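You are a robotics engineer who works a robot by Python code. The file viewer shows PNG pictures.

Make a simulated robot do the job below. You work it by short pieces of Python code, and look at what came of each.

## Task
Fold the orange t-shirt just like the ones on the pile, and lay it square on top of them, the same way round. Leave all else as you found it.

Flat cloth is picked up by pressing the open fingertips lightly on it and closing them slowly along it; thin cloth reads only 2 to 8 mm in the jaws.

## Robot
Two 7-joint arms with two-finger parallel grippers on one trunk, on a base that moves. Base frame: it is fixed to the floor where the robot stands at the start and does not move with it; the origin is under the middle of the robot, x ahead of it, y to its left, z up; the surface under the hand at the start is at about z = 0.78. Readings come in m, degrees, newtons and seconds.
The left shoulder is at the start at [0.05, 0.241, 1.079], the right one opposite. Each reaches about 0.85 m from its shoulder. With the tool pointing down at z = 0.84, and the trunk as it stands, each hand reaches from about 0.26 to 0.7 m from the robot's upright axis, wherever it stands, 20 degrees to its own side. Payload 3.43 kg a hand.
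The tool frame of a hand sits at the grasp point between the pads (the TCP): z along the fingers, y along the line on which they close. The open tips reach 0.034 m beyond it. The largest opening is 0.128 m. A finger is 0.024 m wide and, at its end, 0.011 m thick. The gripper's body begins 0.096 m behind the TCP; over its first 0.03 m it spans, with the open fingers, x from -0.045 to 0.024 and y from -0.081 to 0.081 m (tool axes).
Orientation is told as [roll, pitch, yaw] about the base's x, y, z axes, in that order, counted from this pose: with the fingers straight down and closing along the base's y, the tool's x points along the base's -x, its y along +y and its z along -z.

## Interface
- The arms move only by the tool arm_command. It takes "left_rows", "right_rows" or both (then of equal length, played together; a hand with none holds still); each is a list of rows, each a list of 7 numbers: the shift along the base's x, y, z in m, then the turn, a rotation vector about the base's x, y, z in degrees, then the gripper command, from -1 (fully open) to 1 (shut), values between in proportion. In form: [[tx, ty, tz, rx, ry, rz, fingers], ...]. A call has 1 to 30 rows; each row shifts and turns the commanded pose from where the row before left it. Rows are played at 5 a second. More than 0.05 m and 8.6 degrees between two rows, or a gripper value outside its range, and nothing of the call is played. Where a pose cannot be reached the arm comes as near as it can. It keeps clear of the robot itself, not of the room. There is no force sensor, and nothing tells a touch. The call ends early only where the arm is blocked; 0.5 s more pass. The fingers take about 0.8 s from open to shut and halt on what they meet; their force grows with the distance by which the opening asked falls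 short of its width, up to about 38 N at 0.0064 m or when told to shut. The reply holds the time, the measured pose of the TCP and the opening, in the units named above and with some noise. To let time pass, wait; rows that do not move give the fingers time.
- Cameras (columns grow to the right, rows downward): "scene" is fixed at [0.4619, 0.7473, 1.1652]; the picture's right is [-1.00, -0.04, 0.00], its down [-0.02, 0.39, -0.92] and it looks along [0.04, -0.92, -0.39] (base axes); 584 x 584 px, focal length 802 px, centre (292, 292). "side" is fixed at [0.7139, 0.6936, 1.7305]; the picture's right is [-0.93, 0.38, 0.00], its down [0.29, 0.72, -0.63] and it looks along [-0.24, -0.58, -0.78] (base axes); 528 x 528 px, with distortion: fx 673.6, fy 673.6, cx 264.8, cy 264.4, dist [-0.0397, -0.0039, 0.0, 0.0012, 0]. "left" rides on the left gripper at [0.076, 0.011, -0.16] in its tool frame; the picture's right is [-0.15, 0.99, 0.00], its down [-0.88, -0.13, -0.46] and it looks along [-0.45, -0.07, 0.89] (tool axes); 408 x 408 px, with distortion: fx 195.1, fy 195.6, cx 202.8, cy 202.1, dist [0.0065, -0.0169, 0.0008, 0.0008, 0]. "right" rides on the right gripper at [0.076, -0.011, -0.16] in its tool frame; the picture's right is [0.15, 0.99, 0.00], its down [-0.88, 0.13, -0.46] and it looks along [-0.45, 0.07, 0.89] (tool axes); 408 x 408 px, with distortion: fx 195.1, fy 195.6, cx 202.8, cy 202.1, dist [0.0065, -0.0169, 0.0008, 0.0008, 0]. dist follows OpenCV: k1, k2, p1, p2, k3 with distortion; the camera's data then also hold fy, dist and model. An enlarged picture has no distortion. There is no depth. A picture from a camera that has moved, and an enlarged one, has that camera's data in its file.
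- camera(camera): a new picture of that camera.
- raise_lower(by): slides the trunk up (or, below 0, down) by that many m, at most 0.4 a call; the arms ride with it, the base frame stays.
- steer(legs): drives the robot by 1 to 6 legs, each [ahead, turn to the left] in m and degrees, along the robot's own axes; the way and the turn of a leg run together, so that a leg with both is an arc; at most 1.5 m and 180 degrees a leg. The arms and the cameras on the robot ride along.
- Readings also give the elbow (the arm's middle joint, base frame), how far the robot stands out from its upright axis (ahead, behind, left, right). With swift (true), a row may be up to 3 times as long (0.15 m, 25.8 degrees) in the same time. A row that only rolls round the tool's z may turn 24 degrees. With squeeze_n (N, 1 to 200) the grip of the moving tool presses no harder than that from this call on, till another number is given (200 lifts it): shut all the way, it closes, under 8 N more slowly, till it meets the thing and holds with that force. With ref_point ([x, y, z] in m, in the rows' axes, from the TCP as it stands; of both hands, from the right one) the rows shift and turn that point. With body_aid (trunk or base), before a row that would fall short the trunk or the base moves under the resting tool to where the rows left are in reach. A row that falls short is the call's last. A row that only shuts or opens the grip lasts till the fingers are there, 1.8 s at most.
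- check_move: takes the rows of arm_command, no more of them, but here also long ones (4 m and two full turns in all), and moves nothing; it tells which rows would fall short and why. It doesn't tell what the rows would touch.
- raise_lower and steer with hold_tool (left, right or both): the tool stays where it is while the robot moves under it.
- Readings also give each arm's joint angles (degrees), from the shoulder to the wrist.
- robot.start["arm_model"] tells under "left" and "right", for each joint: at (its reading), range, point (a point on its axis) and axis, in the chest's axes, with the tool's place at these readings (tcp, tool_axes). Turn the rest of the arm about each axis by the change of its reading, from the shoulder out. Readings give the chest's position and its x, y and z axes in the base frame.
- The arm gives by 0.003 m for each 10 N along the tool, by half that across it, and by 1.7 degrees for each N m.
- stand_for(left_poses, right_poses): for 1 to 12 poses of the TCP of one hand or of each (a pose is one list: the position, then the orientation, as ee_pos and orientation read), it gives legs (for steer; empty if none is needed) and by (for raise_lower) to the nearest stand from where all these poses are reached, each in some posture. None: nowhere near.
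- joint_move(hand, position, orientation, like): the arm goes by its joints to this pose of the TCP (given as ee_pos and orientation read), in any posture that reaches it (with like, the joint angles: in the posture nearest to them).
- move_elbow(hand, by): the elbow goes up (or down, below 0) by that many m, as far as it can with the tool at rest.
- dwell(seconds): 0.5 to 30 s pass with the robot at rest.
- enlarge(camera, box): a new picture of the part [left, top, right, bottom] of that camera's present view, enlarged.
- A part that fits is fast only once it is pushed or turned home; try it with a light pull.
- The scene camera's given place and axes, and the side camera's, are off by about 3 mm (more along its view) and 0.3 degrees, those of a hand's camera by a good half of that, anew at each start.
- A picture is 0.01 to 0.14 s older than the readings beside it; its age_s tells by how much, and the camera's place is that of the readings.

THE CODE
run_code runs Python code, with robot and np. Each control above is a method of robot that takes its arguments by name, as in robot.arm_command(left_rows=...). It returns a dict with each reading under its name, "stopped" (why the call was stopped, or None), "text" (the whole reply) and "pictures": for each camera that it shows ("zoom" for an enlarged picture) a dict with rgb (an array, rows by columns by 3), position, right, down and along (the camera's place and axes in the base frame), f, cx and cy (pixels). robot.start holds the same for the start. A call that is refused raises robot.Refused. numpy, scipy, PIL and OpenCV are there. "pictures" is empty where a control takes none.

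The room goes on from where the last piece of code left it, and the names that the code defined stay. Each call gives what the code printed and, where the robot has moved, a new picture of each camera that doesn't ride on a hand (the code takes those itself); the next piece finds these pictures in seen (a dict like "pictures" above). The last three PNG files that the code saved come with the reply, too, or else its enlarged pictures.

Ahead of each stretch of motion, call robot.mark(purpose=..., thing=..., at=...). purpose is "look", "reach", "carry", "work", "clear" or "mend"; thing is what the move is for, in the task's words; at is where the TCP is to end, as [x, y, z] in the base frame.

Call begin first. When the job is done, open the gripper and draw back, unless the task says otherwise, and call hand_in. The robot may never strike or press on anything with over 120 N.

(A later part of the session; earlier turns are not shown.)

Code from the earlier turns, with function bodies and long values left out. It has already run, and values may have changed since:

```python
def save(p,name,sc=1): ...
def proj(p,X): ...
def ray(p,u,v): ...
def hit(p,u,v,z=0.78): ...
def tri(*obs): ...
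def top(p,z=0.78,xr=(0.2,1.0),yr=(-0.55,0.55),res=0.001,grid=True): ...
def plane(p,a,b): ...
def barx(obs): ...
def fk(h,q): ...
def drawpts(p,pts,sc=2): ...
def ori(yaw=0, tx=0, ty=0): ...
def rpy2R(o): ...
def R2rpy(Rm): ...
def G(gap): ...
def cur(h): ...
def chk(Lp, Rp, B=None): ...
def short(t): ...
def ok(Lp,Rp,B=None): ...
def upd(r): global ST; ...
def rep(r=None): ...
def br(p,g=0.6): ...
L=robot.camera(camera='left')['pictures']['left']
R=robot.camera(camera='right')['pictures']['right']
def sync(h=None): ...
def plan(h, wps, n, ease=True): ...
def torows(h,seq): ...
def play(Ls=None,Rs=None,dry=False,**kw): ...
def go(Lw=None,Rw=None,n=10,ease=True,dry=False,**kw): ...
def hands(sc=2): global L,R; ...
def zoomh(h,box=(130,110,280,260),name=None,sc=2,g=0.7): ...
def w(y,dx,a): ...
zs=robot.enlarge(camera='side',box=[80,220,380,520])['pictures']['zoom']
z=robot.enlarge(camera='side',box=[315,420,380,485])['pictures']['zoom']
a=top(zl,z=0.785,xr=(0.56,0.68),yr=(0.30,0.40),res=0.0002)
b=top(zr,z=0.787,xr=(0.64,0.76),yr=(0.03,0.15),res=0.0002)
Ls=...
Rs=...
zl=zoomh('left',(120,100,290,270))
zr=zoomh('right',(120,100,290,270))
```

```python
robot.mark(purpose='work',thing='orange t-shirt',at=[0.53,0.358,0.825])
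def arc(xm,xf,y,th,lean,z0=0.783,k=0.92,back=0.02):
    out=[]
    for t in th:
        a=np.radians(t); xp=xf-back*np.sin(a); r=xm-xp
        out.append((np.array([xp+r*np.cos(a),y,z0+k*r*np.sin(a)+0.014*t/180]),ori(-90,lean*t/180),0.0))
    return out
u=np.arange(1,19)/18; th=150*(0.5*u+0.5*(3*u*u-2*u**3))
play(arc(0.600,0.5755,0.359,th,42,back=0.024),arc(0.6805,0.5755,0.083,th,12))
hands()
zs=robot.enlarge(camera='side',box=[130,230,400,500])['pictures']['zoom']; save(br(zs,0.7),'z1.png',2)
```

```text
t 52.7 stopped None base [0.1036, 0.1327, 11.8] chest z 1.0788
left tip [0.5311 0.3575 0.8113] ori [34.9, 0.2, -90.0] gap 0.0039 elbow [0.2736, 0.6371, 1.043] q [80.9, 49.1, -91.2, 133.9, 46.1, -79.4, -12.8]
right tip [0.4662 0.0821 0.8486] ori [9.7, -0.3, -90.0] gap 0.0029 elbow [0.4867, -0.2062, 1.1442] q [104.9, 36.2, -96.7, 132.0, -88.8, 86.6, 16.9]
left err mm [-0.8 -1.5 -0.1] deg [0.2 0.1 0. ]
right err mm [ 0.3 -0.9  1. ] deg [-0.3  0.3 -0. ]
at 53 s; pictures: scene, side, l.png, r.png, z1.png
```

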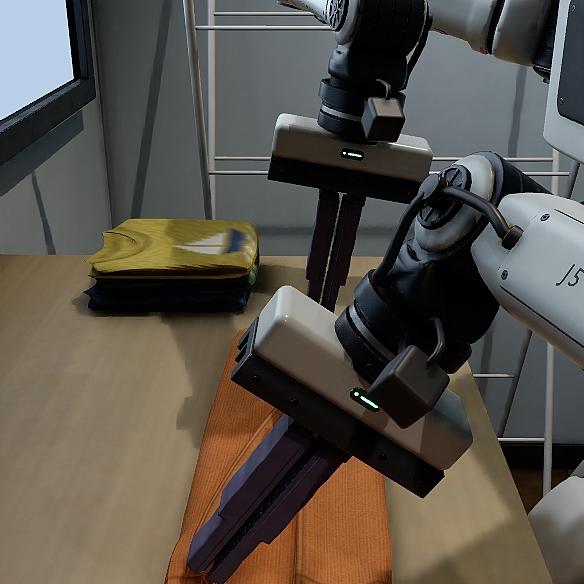

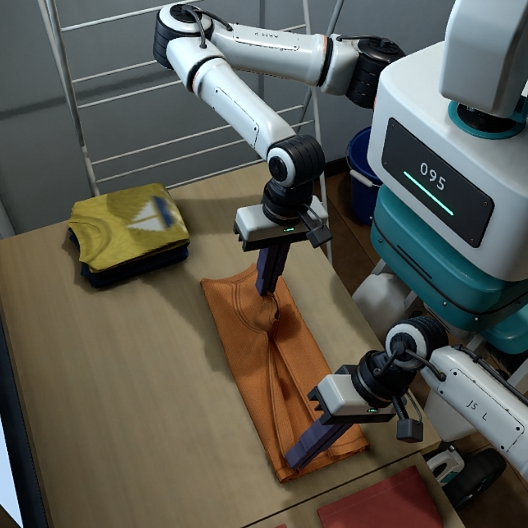

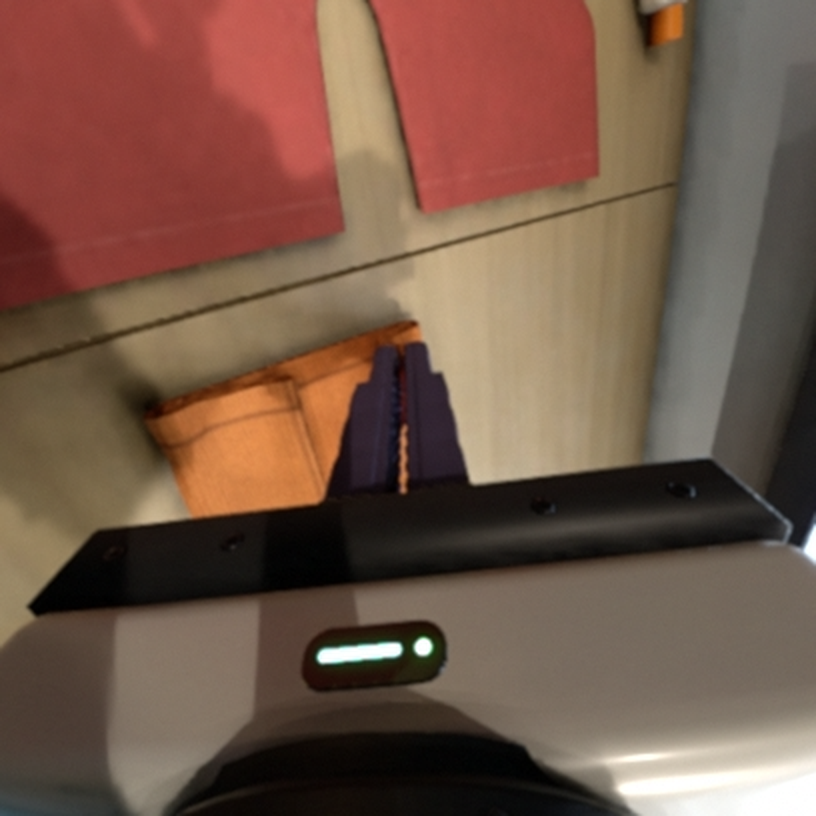

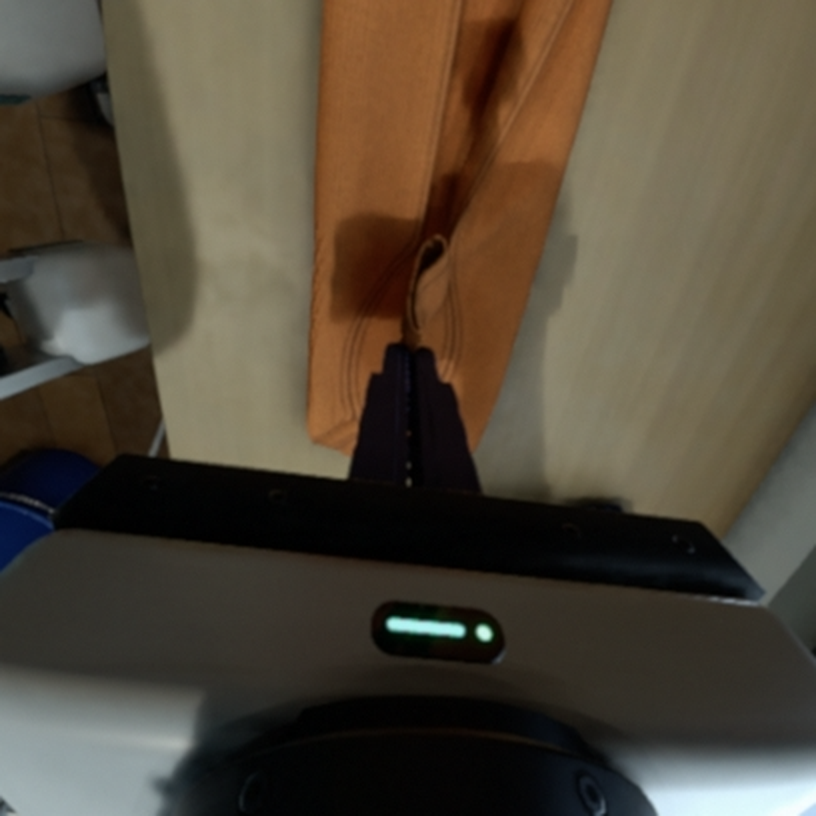

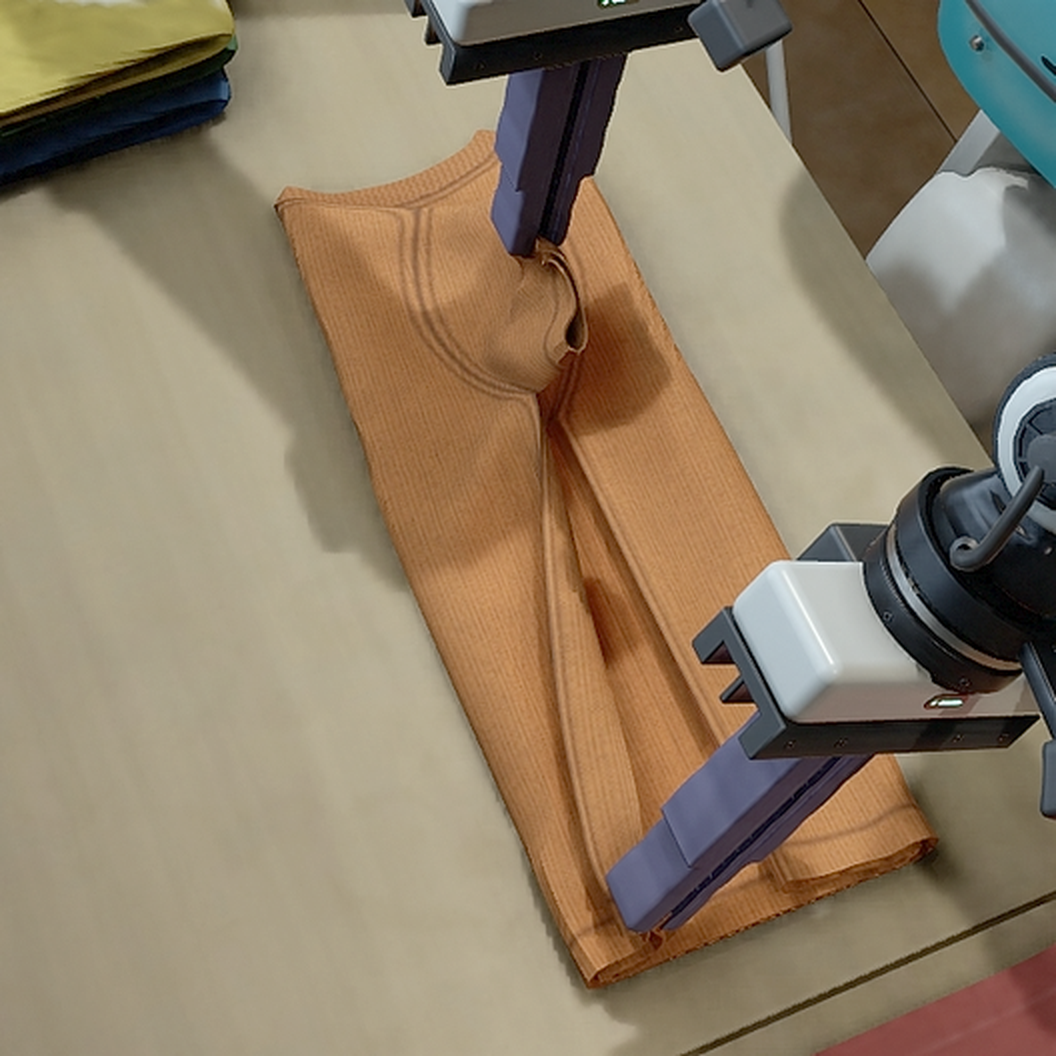

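```python
save(top(zs,z=0.790,xr=(0.37,0.65),yr=(-0.06,0.40),res=0.0004),'t1.png')
zp=robot.enlarge(camera='side',box=[55,165,205,315])['pictures']['zoom']
save(top(zp,z=0.838,xr=(0.50,0.78),yr=(-0.28,-0.03),res=0.0003),'t2.png')
zoomh('left',(130,120,250,240));
```

```text
at 53 s; pictures: t1.png, t2.png, z_left.png
```

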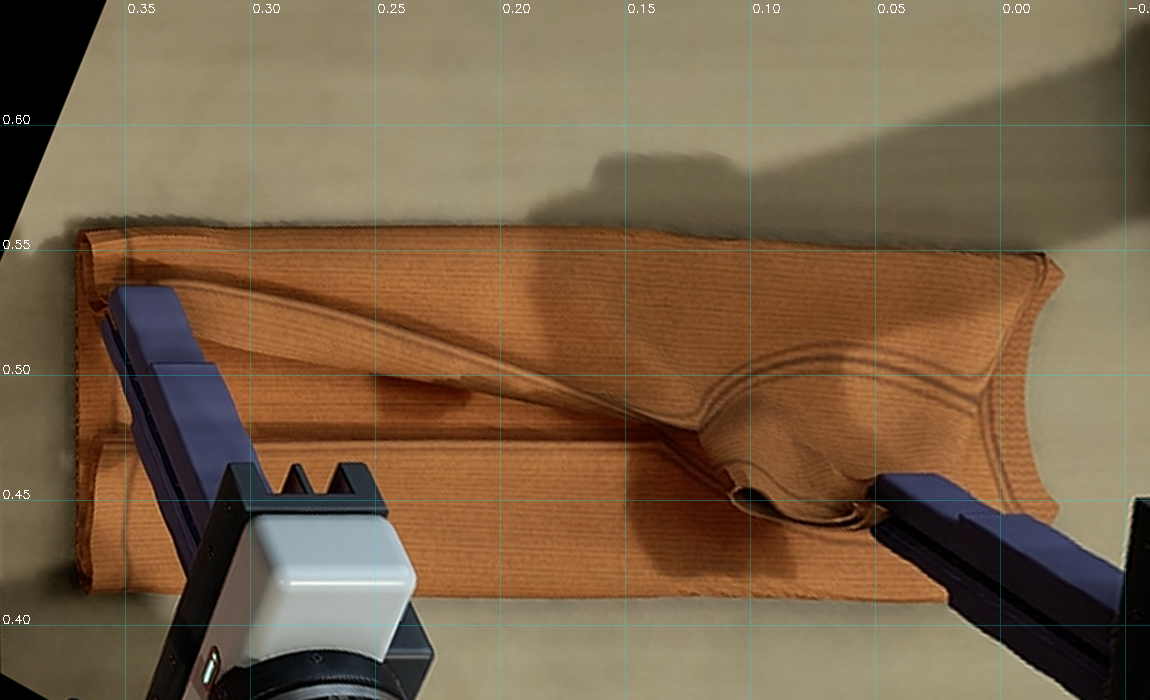

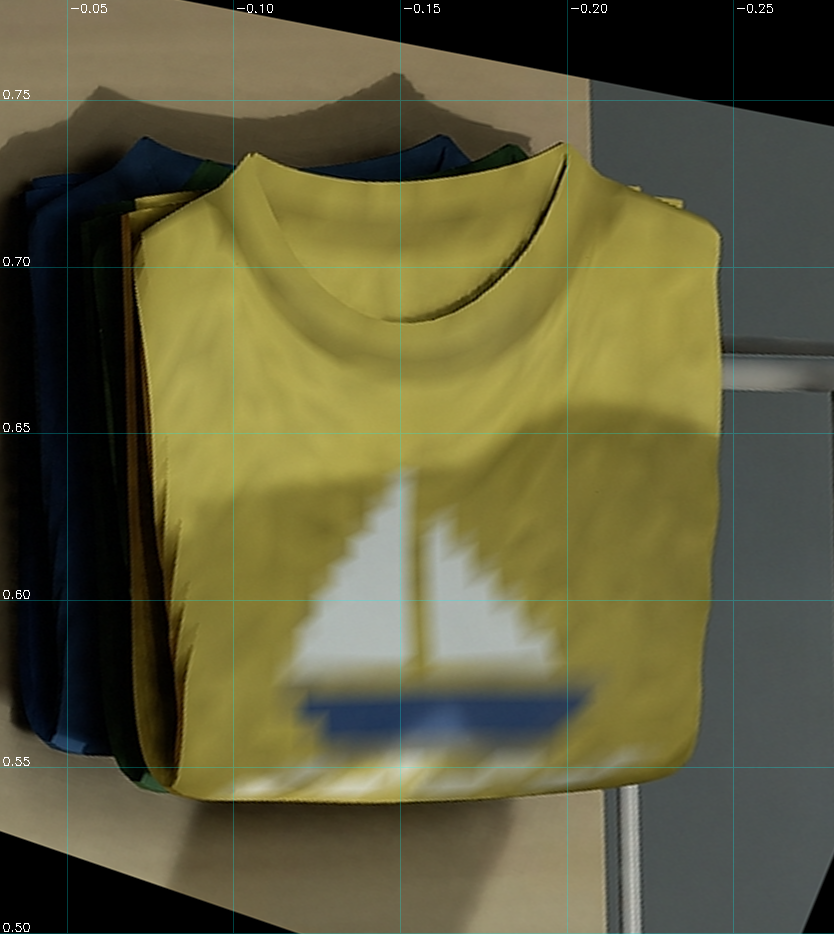

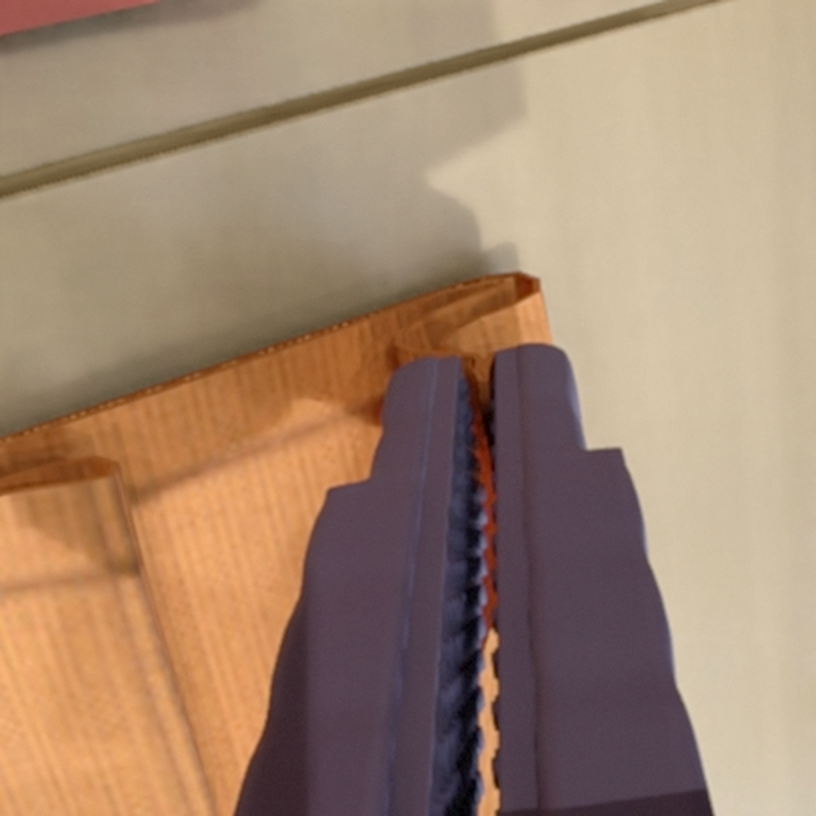

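```python
robot.mark(purpose='mend',thing='orange t-shirt',at=[0.575,0.359,0.838])
go([(0.35,(0.548,0.359,0.817),ori(-90,32),0),(0.7,(0.568,0.359,0.816),ori(-90,28),0),(1,(0.586,0.359,0.806),ori(-90,24),0)],
   [(0.35,(0.518,0.083,0.888),ori(-90,10),0),(0.7,(0.565,0.083,0.890),ori(-90,10),0),(1,(0.600,0.083,0.869),ori(-90,10),0)],n=11)
zs=robot.enlarge(camera='side',box=[130,230,400,500])['pictures']['zoom']; save(br(zs,0.7),'z1.png',2)
save(top(zs,z=0.790,xr=(0.37,0.65),yr=(-0.06,0.40),res=0.0004),'t1.png')
zoomh('left',(130,120,250,240));
```

```text
t 55.4 stopped None base [0.1036, 0.1327, 11.8] chest z 1.0797
left tip [0.5854 0.3569 0.8047] ori [24.1, 0.2, -90.0] gap 0.0039 elbow [0.3128, 0.6072, 1.0552] q [83.8, 40.3, -88.2, 112.9, 63.3, -78.5, -26.9]
right tip [0.6004 0.0831 0.8694] ori [10.1, -0.2, -90.0] gap 0.0026 elbow [0.4835, -0.2097, 1.139] q [103.7, 36.7, -96.4, 106.6, -88.9, 87.2, -8.9]
left err mm [-0.6 -2.1 -1.3] deg [ 0.2 -0.1 -0. ]
right err mm [0.4 0.1 0.4] deg [-0.2 -0.1  0. ]
at 56 s; pictures: scene, side, z1.png, t1.png, z_left.png
```

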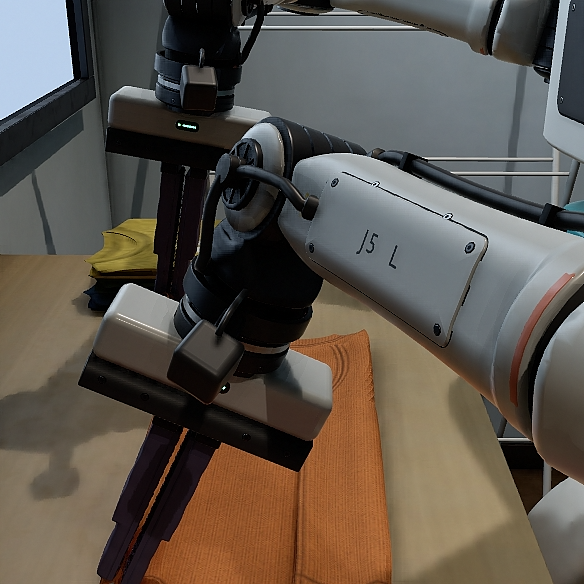

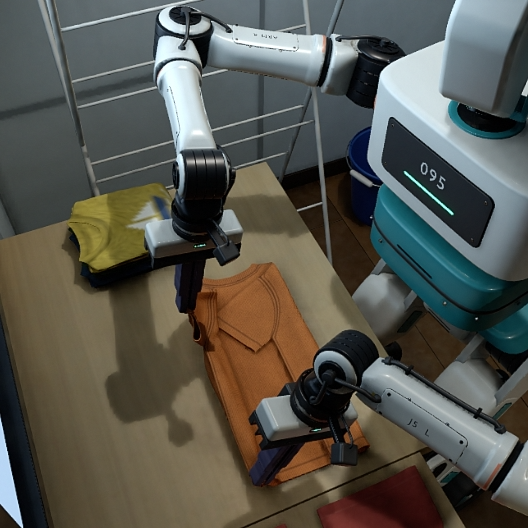

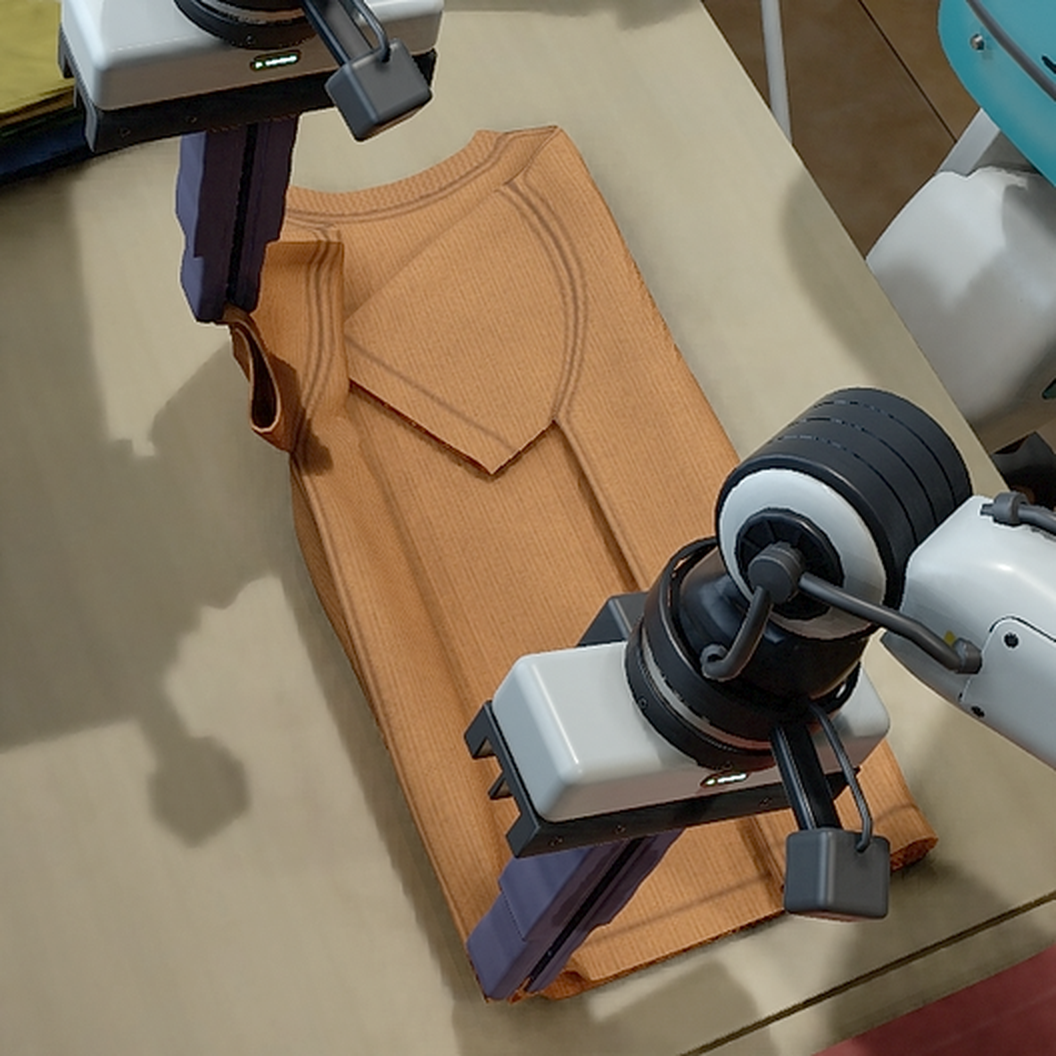

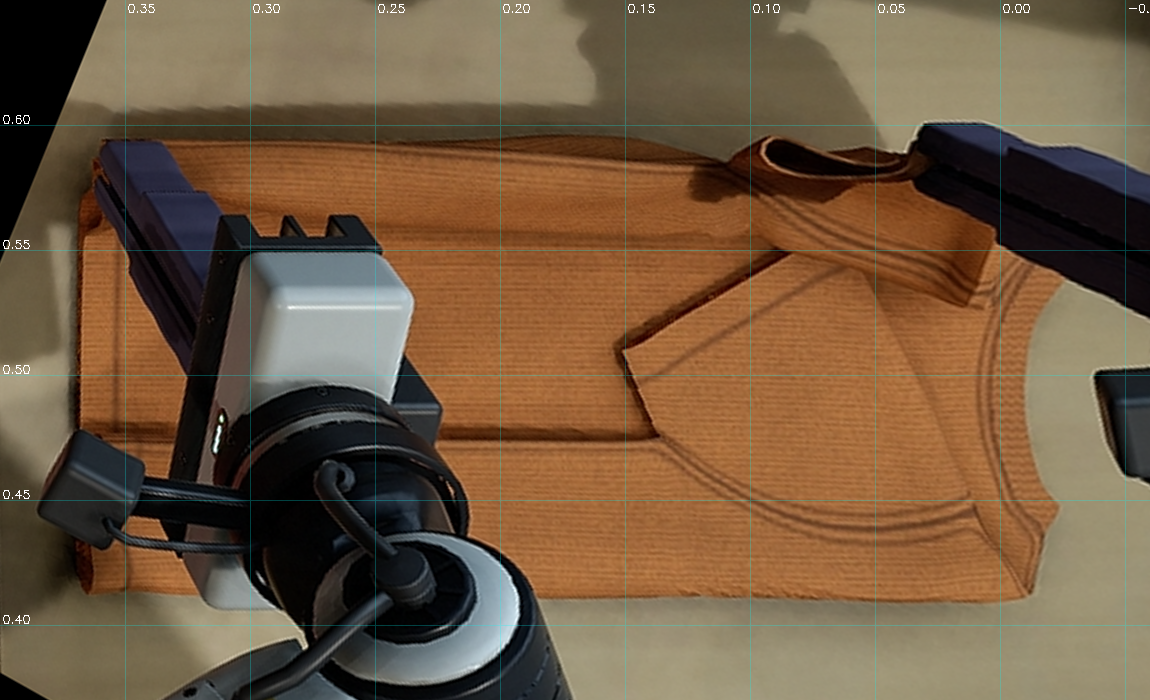

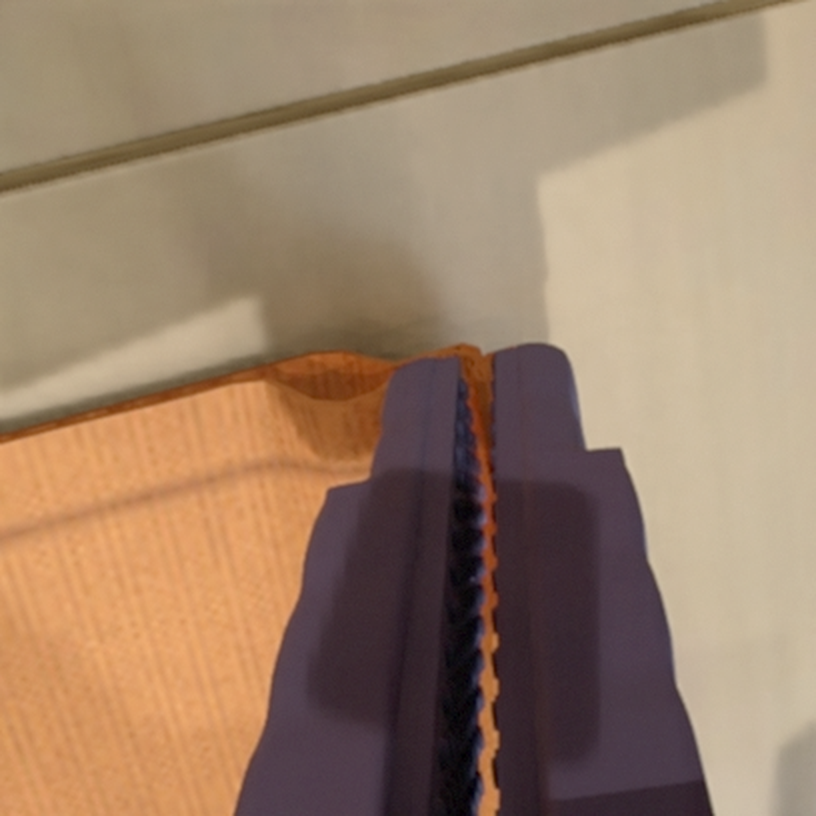

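```python
zoomh('right',(90,20,310,240),g=0.6,sc=2.4);
z=robot.enlarge(camera='side',box=[170,270,260,360])['pictures']['zoom']; save(br(z,0.7),'z1.png',1.8)
```

```text
at 56 s; pictures: z_right.png, z1.png
```

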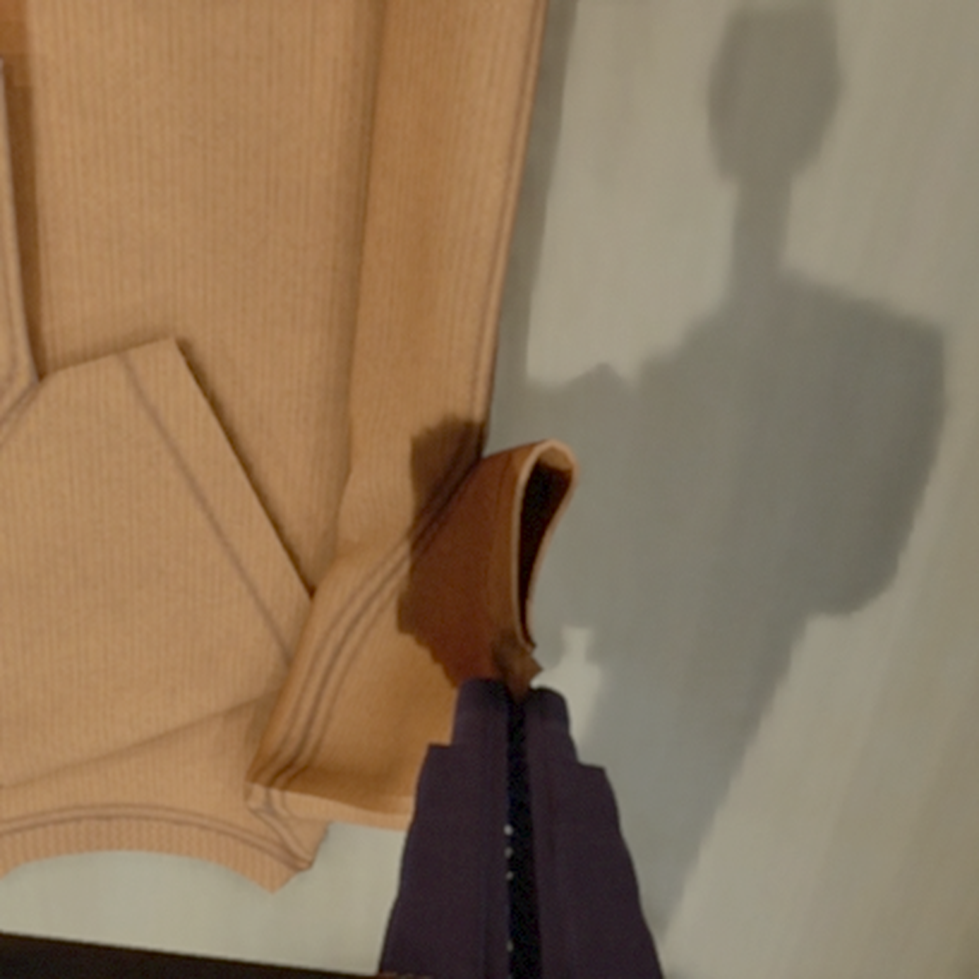

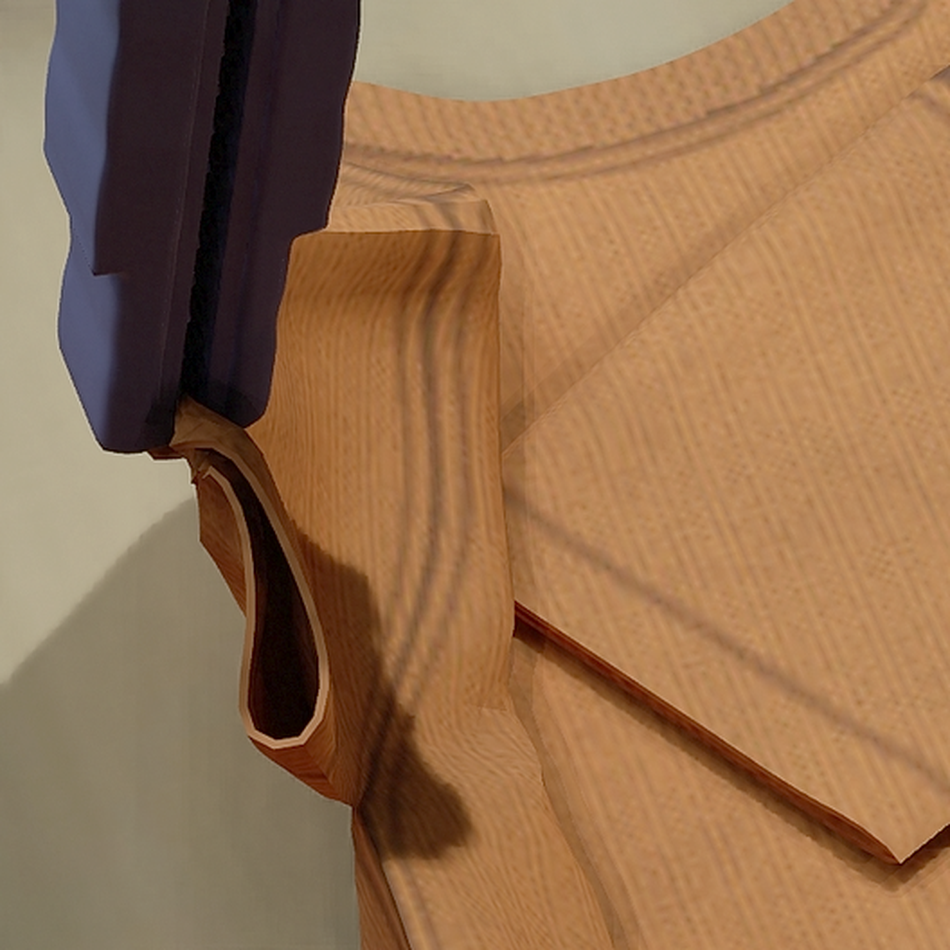

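```python
robot.mark(purpose='mend',thing='orange t-shirt',at=[0.668,0.083,0.86])
go([(1,(0.597,0.359,0.797),ori(-90,14),0)],
   [(0.5,(0.638,0.085,0.857),ori(-90,8),0),(1,(0.668,0.086,0.827),ori(-90,5),0)],n=8)
zs=robot.enlarge(camera='side',box=[130,230,400,500])['pictures']['zoom']; save(br(zs,0.7),'z1.png',2)
zoomh('right',(60,20,280,240),g=0.6,sc=2.2);
zoomh('left',(130,120,250,240));
```

```text
t 57.8 stopped None base [0.1036, 0.1327, 11.8] chest z 1.0792
left tip [0.5966 0.3591 0.7959] ori [14.0, -0.2, -89.9] gap 0.0039 elbow [0.3366, 0.5885, 1.0598] q [85.9, 34.4, -88.4, 99.2, 75.3, -81.3, -35.8]
right tip [0.6679 0.0868 0.8275] ori [5.1, -0.2, -89.9] gap 0.003 elbow [0.5005, -0.175, 1.113] q [97.8, 30.4, -98.5, 84.9, -87.5, 84.1, -24.4]
left err mm [-0.4  0.1 -1.1] deg [-0.2 -0.   0.1]
right err mm [-0.1  0.8  0.5] deg [-0.2 -0.1  0.1]
at 58 s; pictures: scene, side, z1.png, z_right.png, z_left.png
```

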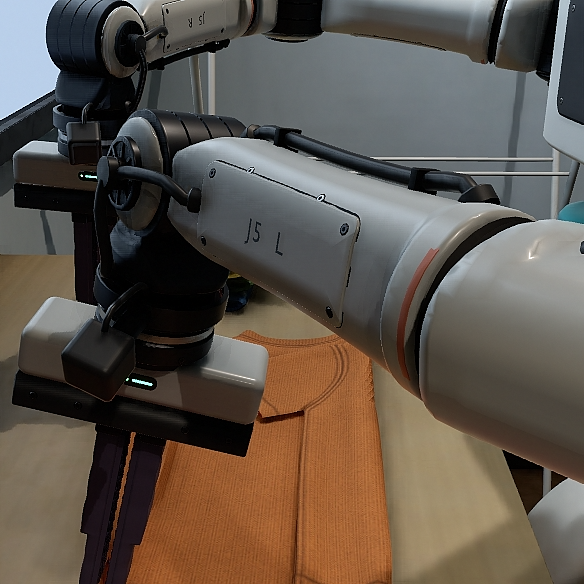

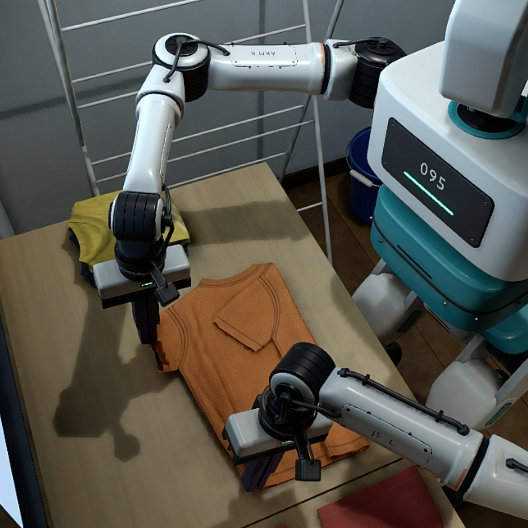

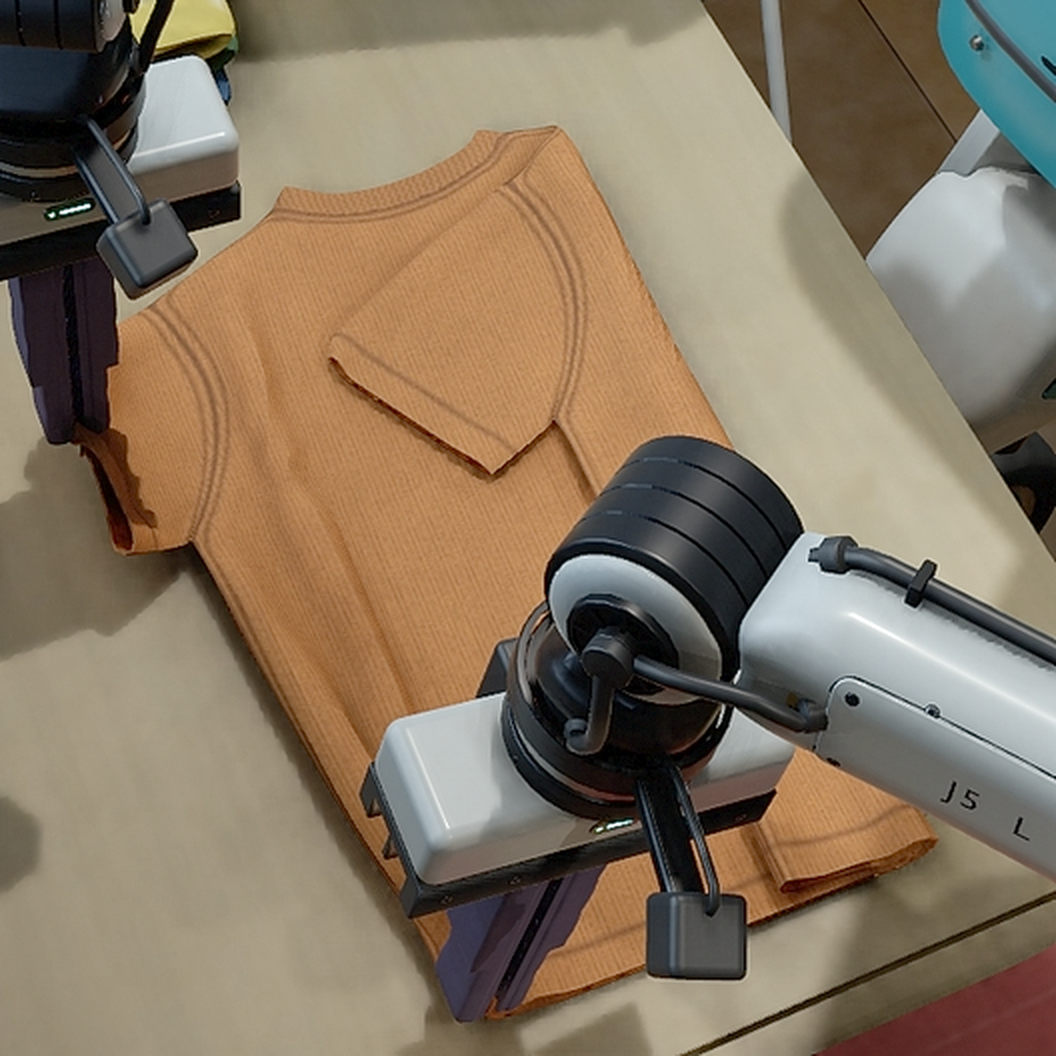

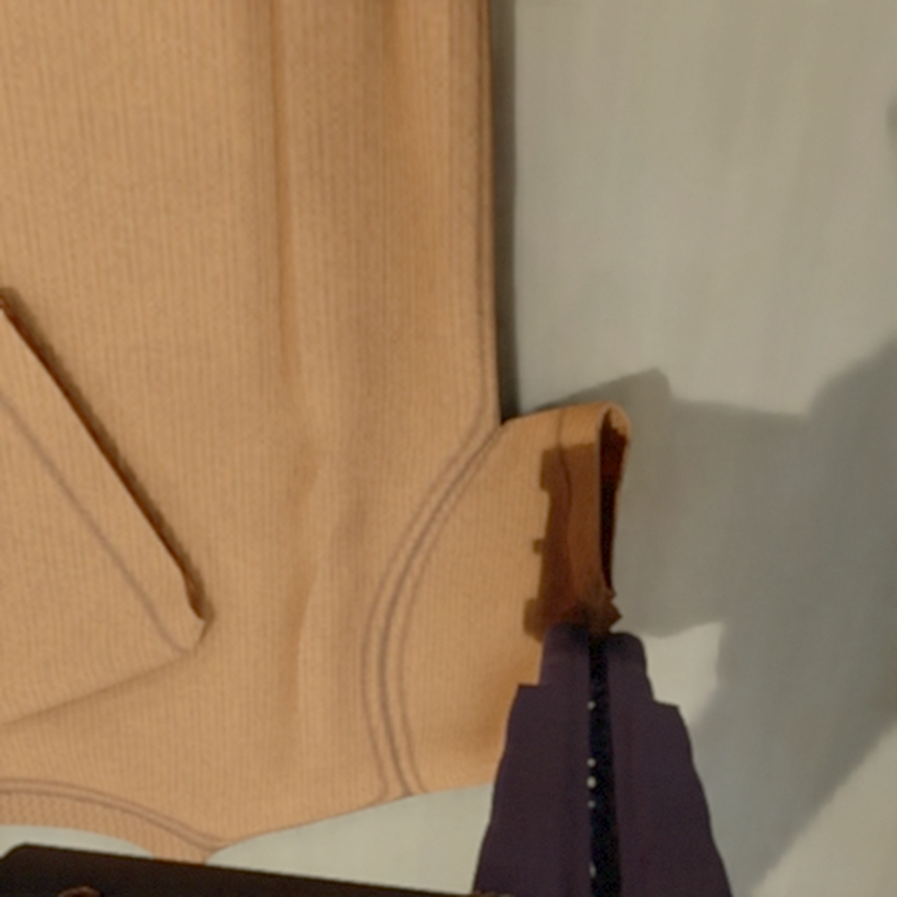

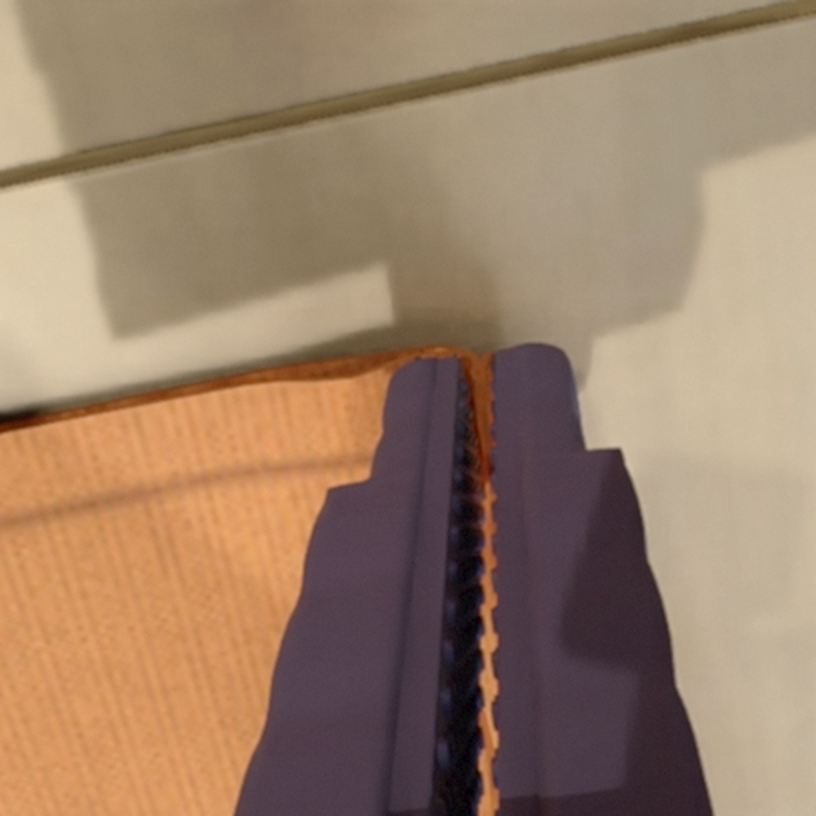

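```python
robot.mark(purpose='work',thing='orange t-shirt',at=[0.54,0.359,0.828])
go([(0.25,(0.592,0.359,0.802),ori(-90,22),0),(0.45,(0.584,0.359,0.805),ori(-90,30),0),(0.75,(0.571,0.359,0.805),ori(-90,40),0),(1,(0.562,0.359,0.804),ori(-90,46),0)],
   [(0.22,(0.628,0.084,0.856),ori(-90,7),0),(0.45,(0.583,0.083,0.869),ori(-90,10),0),(0.7,(0.535,0.083,0.853),ori(-90,14),0),(0.88,(0.503,0.083,0.826),ori(-90,17),0),(1,(0.492,0.083,0.810),ori(-90,18),0)],n=19)
zs=robot.enlarge(camera='side',box=[130,230,400,500])['pictures']['zoom']; save(br(zs,0.7),'z1.png',2)
save(top(zs,z=0.790,xr=(0.37,0.65),yr=(-0.06,0.40),res=0.0004),'t1.png')
zoomh('left',(130,120,250,240));
```

```text
t 62.0 stopped None base [0.1036, 0.1327, 11.8] chest z 1.0791
left tip [0.5623 0.3566 0.8046] ori [46.0, 0.1, -89.9] gap 0.0039 elbow [0.2659, 0.6358, 1.0205] q [75.3, 49.5, -94.7, 133.7, 26.4, -75.2, -8.1]
right tip [0.49  0.084 0.811] ori [17.9, 0.1, -90.0] gap 0.0026 elbow [0.4923, -0.198, 1.1261] q [100.6, 34.9, -102.8, 134.8, -105.4, 85.7, 22.6]
left err mm [ 0.3 -2.4  0.6] deg [0.1 0.  0.1]
right err mm [-2.  1.  1.] deg [0.1 0.1 0. ]
at 62 s; pictures: scene, side, z1.png, t1.png, z_left.png
```

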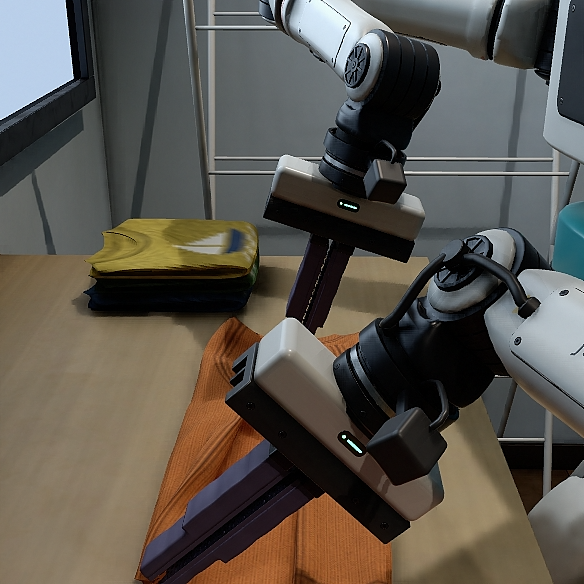

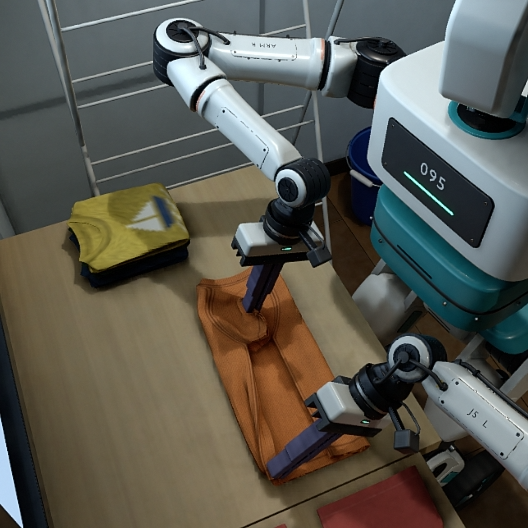

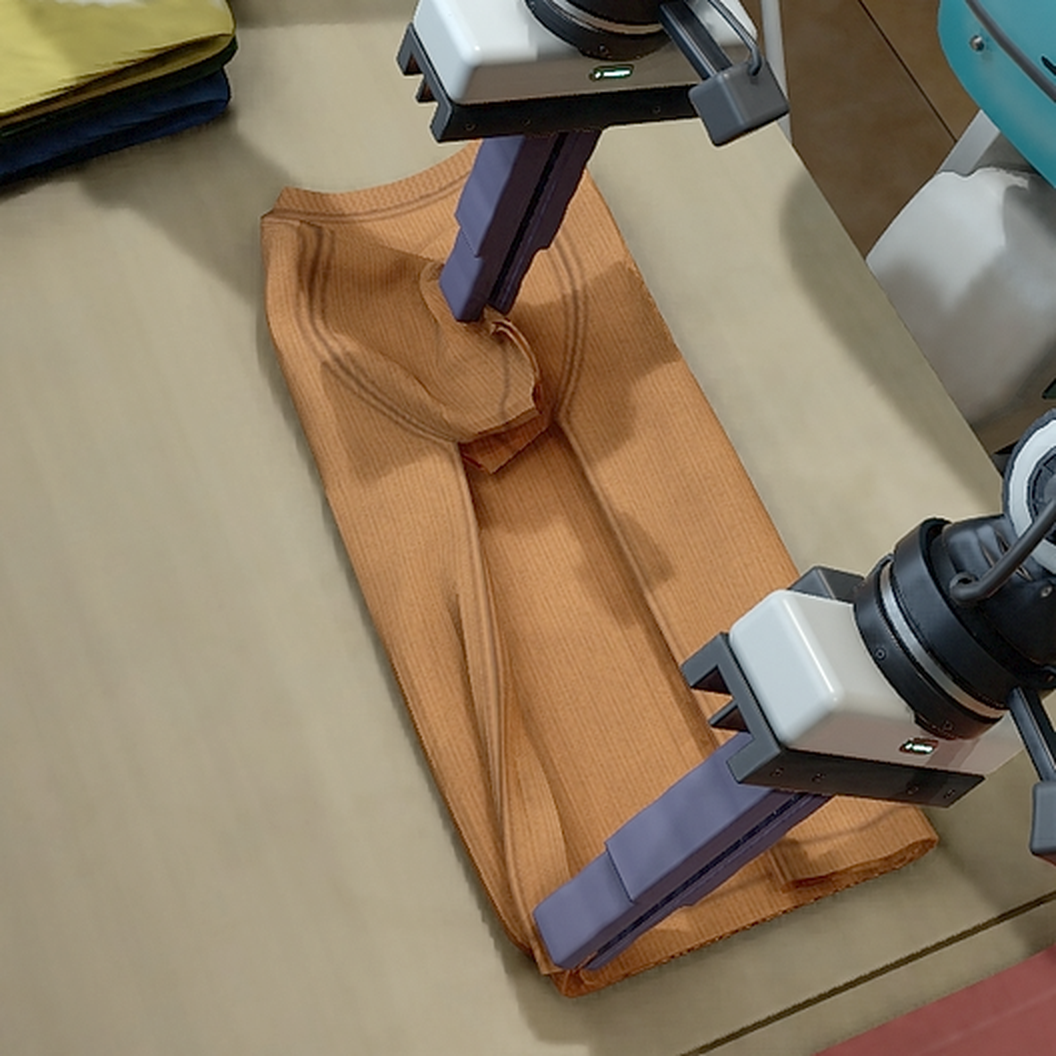

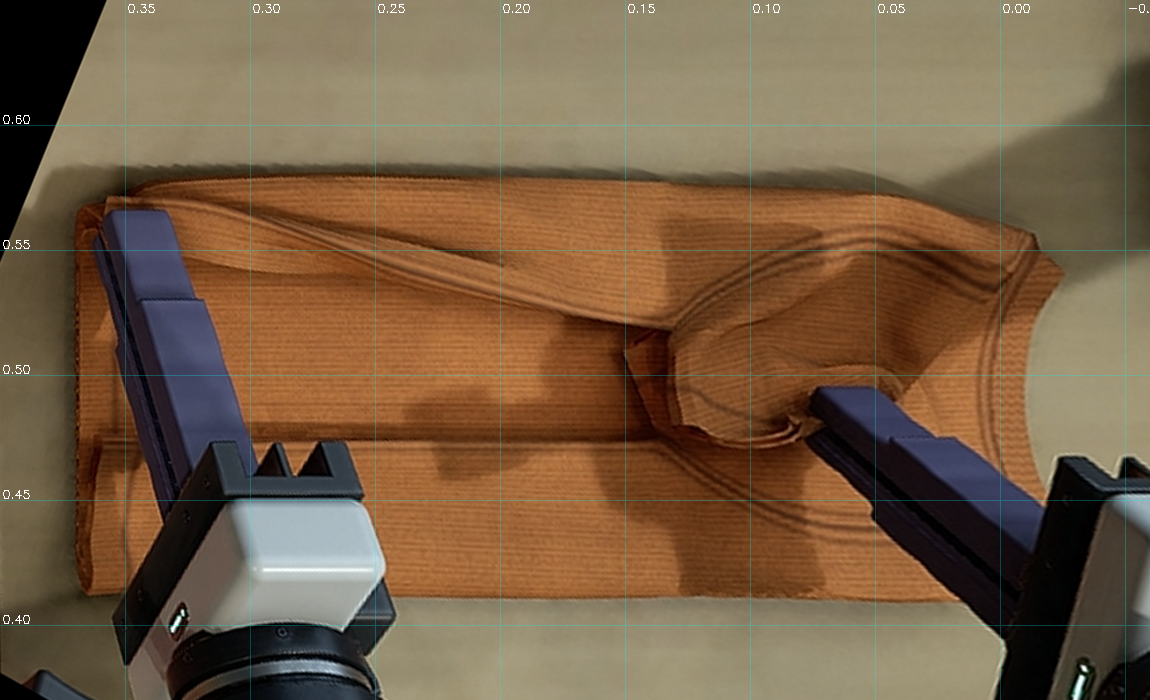

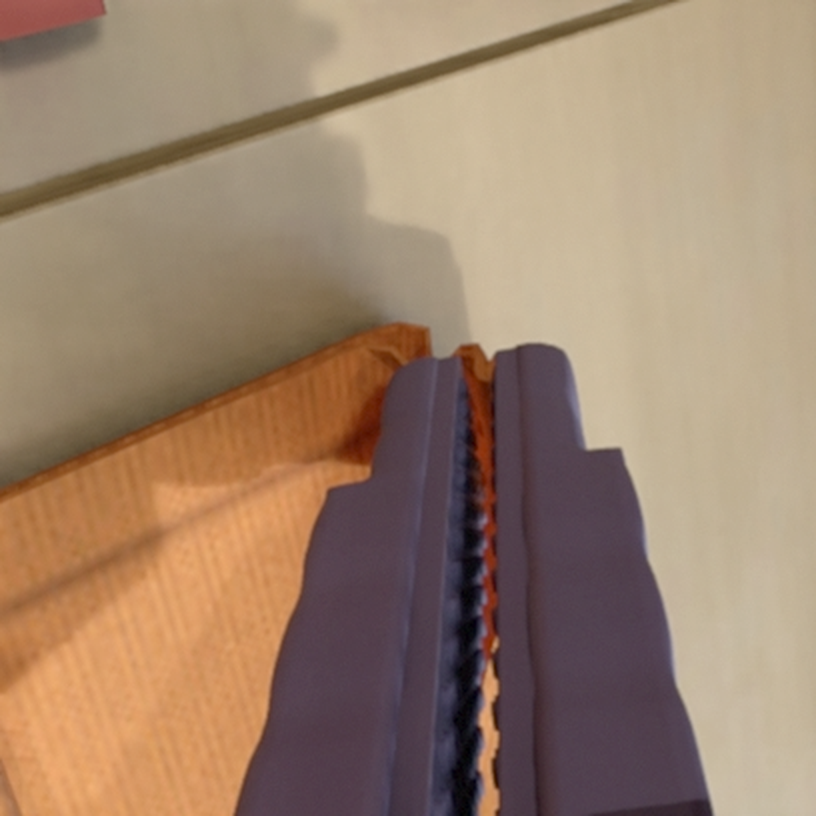

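```python
robot.mark(purpose='work',thing='orange t-shirt',at=[0.465,0.081,0.838])
go([(1,(0.557,0.360,0.8025),ori(-90,46),0)],
   [(1,(0.472,0.081,0.805),ori(-90,17),0)],n=5)
zs=robot.enlarge(camera='side',box=[130,230,400,500])['pictures']['zoom']; save(br(zs,0.7),'z1.png',2)
save(top(zs,z=0.790,xr=(0.37,0.65),yr=(-0.06,0.40),res=0.0004),'t1.png')
zoomh('right',(130,40,350,260),g=0.6,sc=2.2);
```

```text
t 63.4 stopped None base [0.1036, 0.1327, 11.8] chest z 1.0791
left tip [0.5571 0.3585 0.8017] ori [46.1, 0.0, -90.0] gap 0.0039 elbow [0.259, 0.6404, 1.0207] q [74.7, 50.2, -95.0, 134.5, 25.5, -75.3, -7.8]
right tip [0.4712 0.08   0.8055] ori [17.0, -0.3, -90.0] gap 0.0027 elbow [0.4957, -0.1943, 1.1198] q [99.8, 33.9, -102.7, 137.1, -104.9, 86.6, 25.7]
left err mm [ 0.1 -1.5 -0.8] deg [ 0.  -0.1 -0. ]
right err mm [-0.8 -1.   0.5] deg [-0.3 -0.   0. ]
at 64 s; pictures: scene, side, z1.png, t1.png, z_right.png
```

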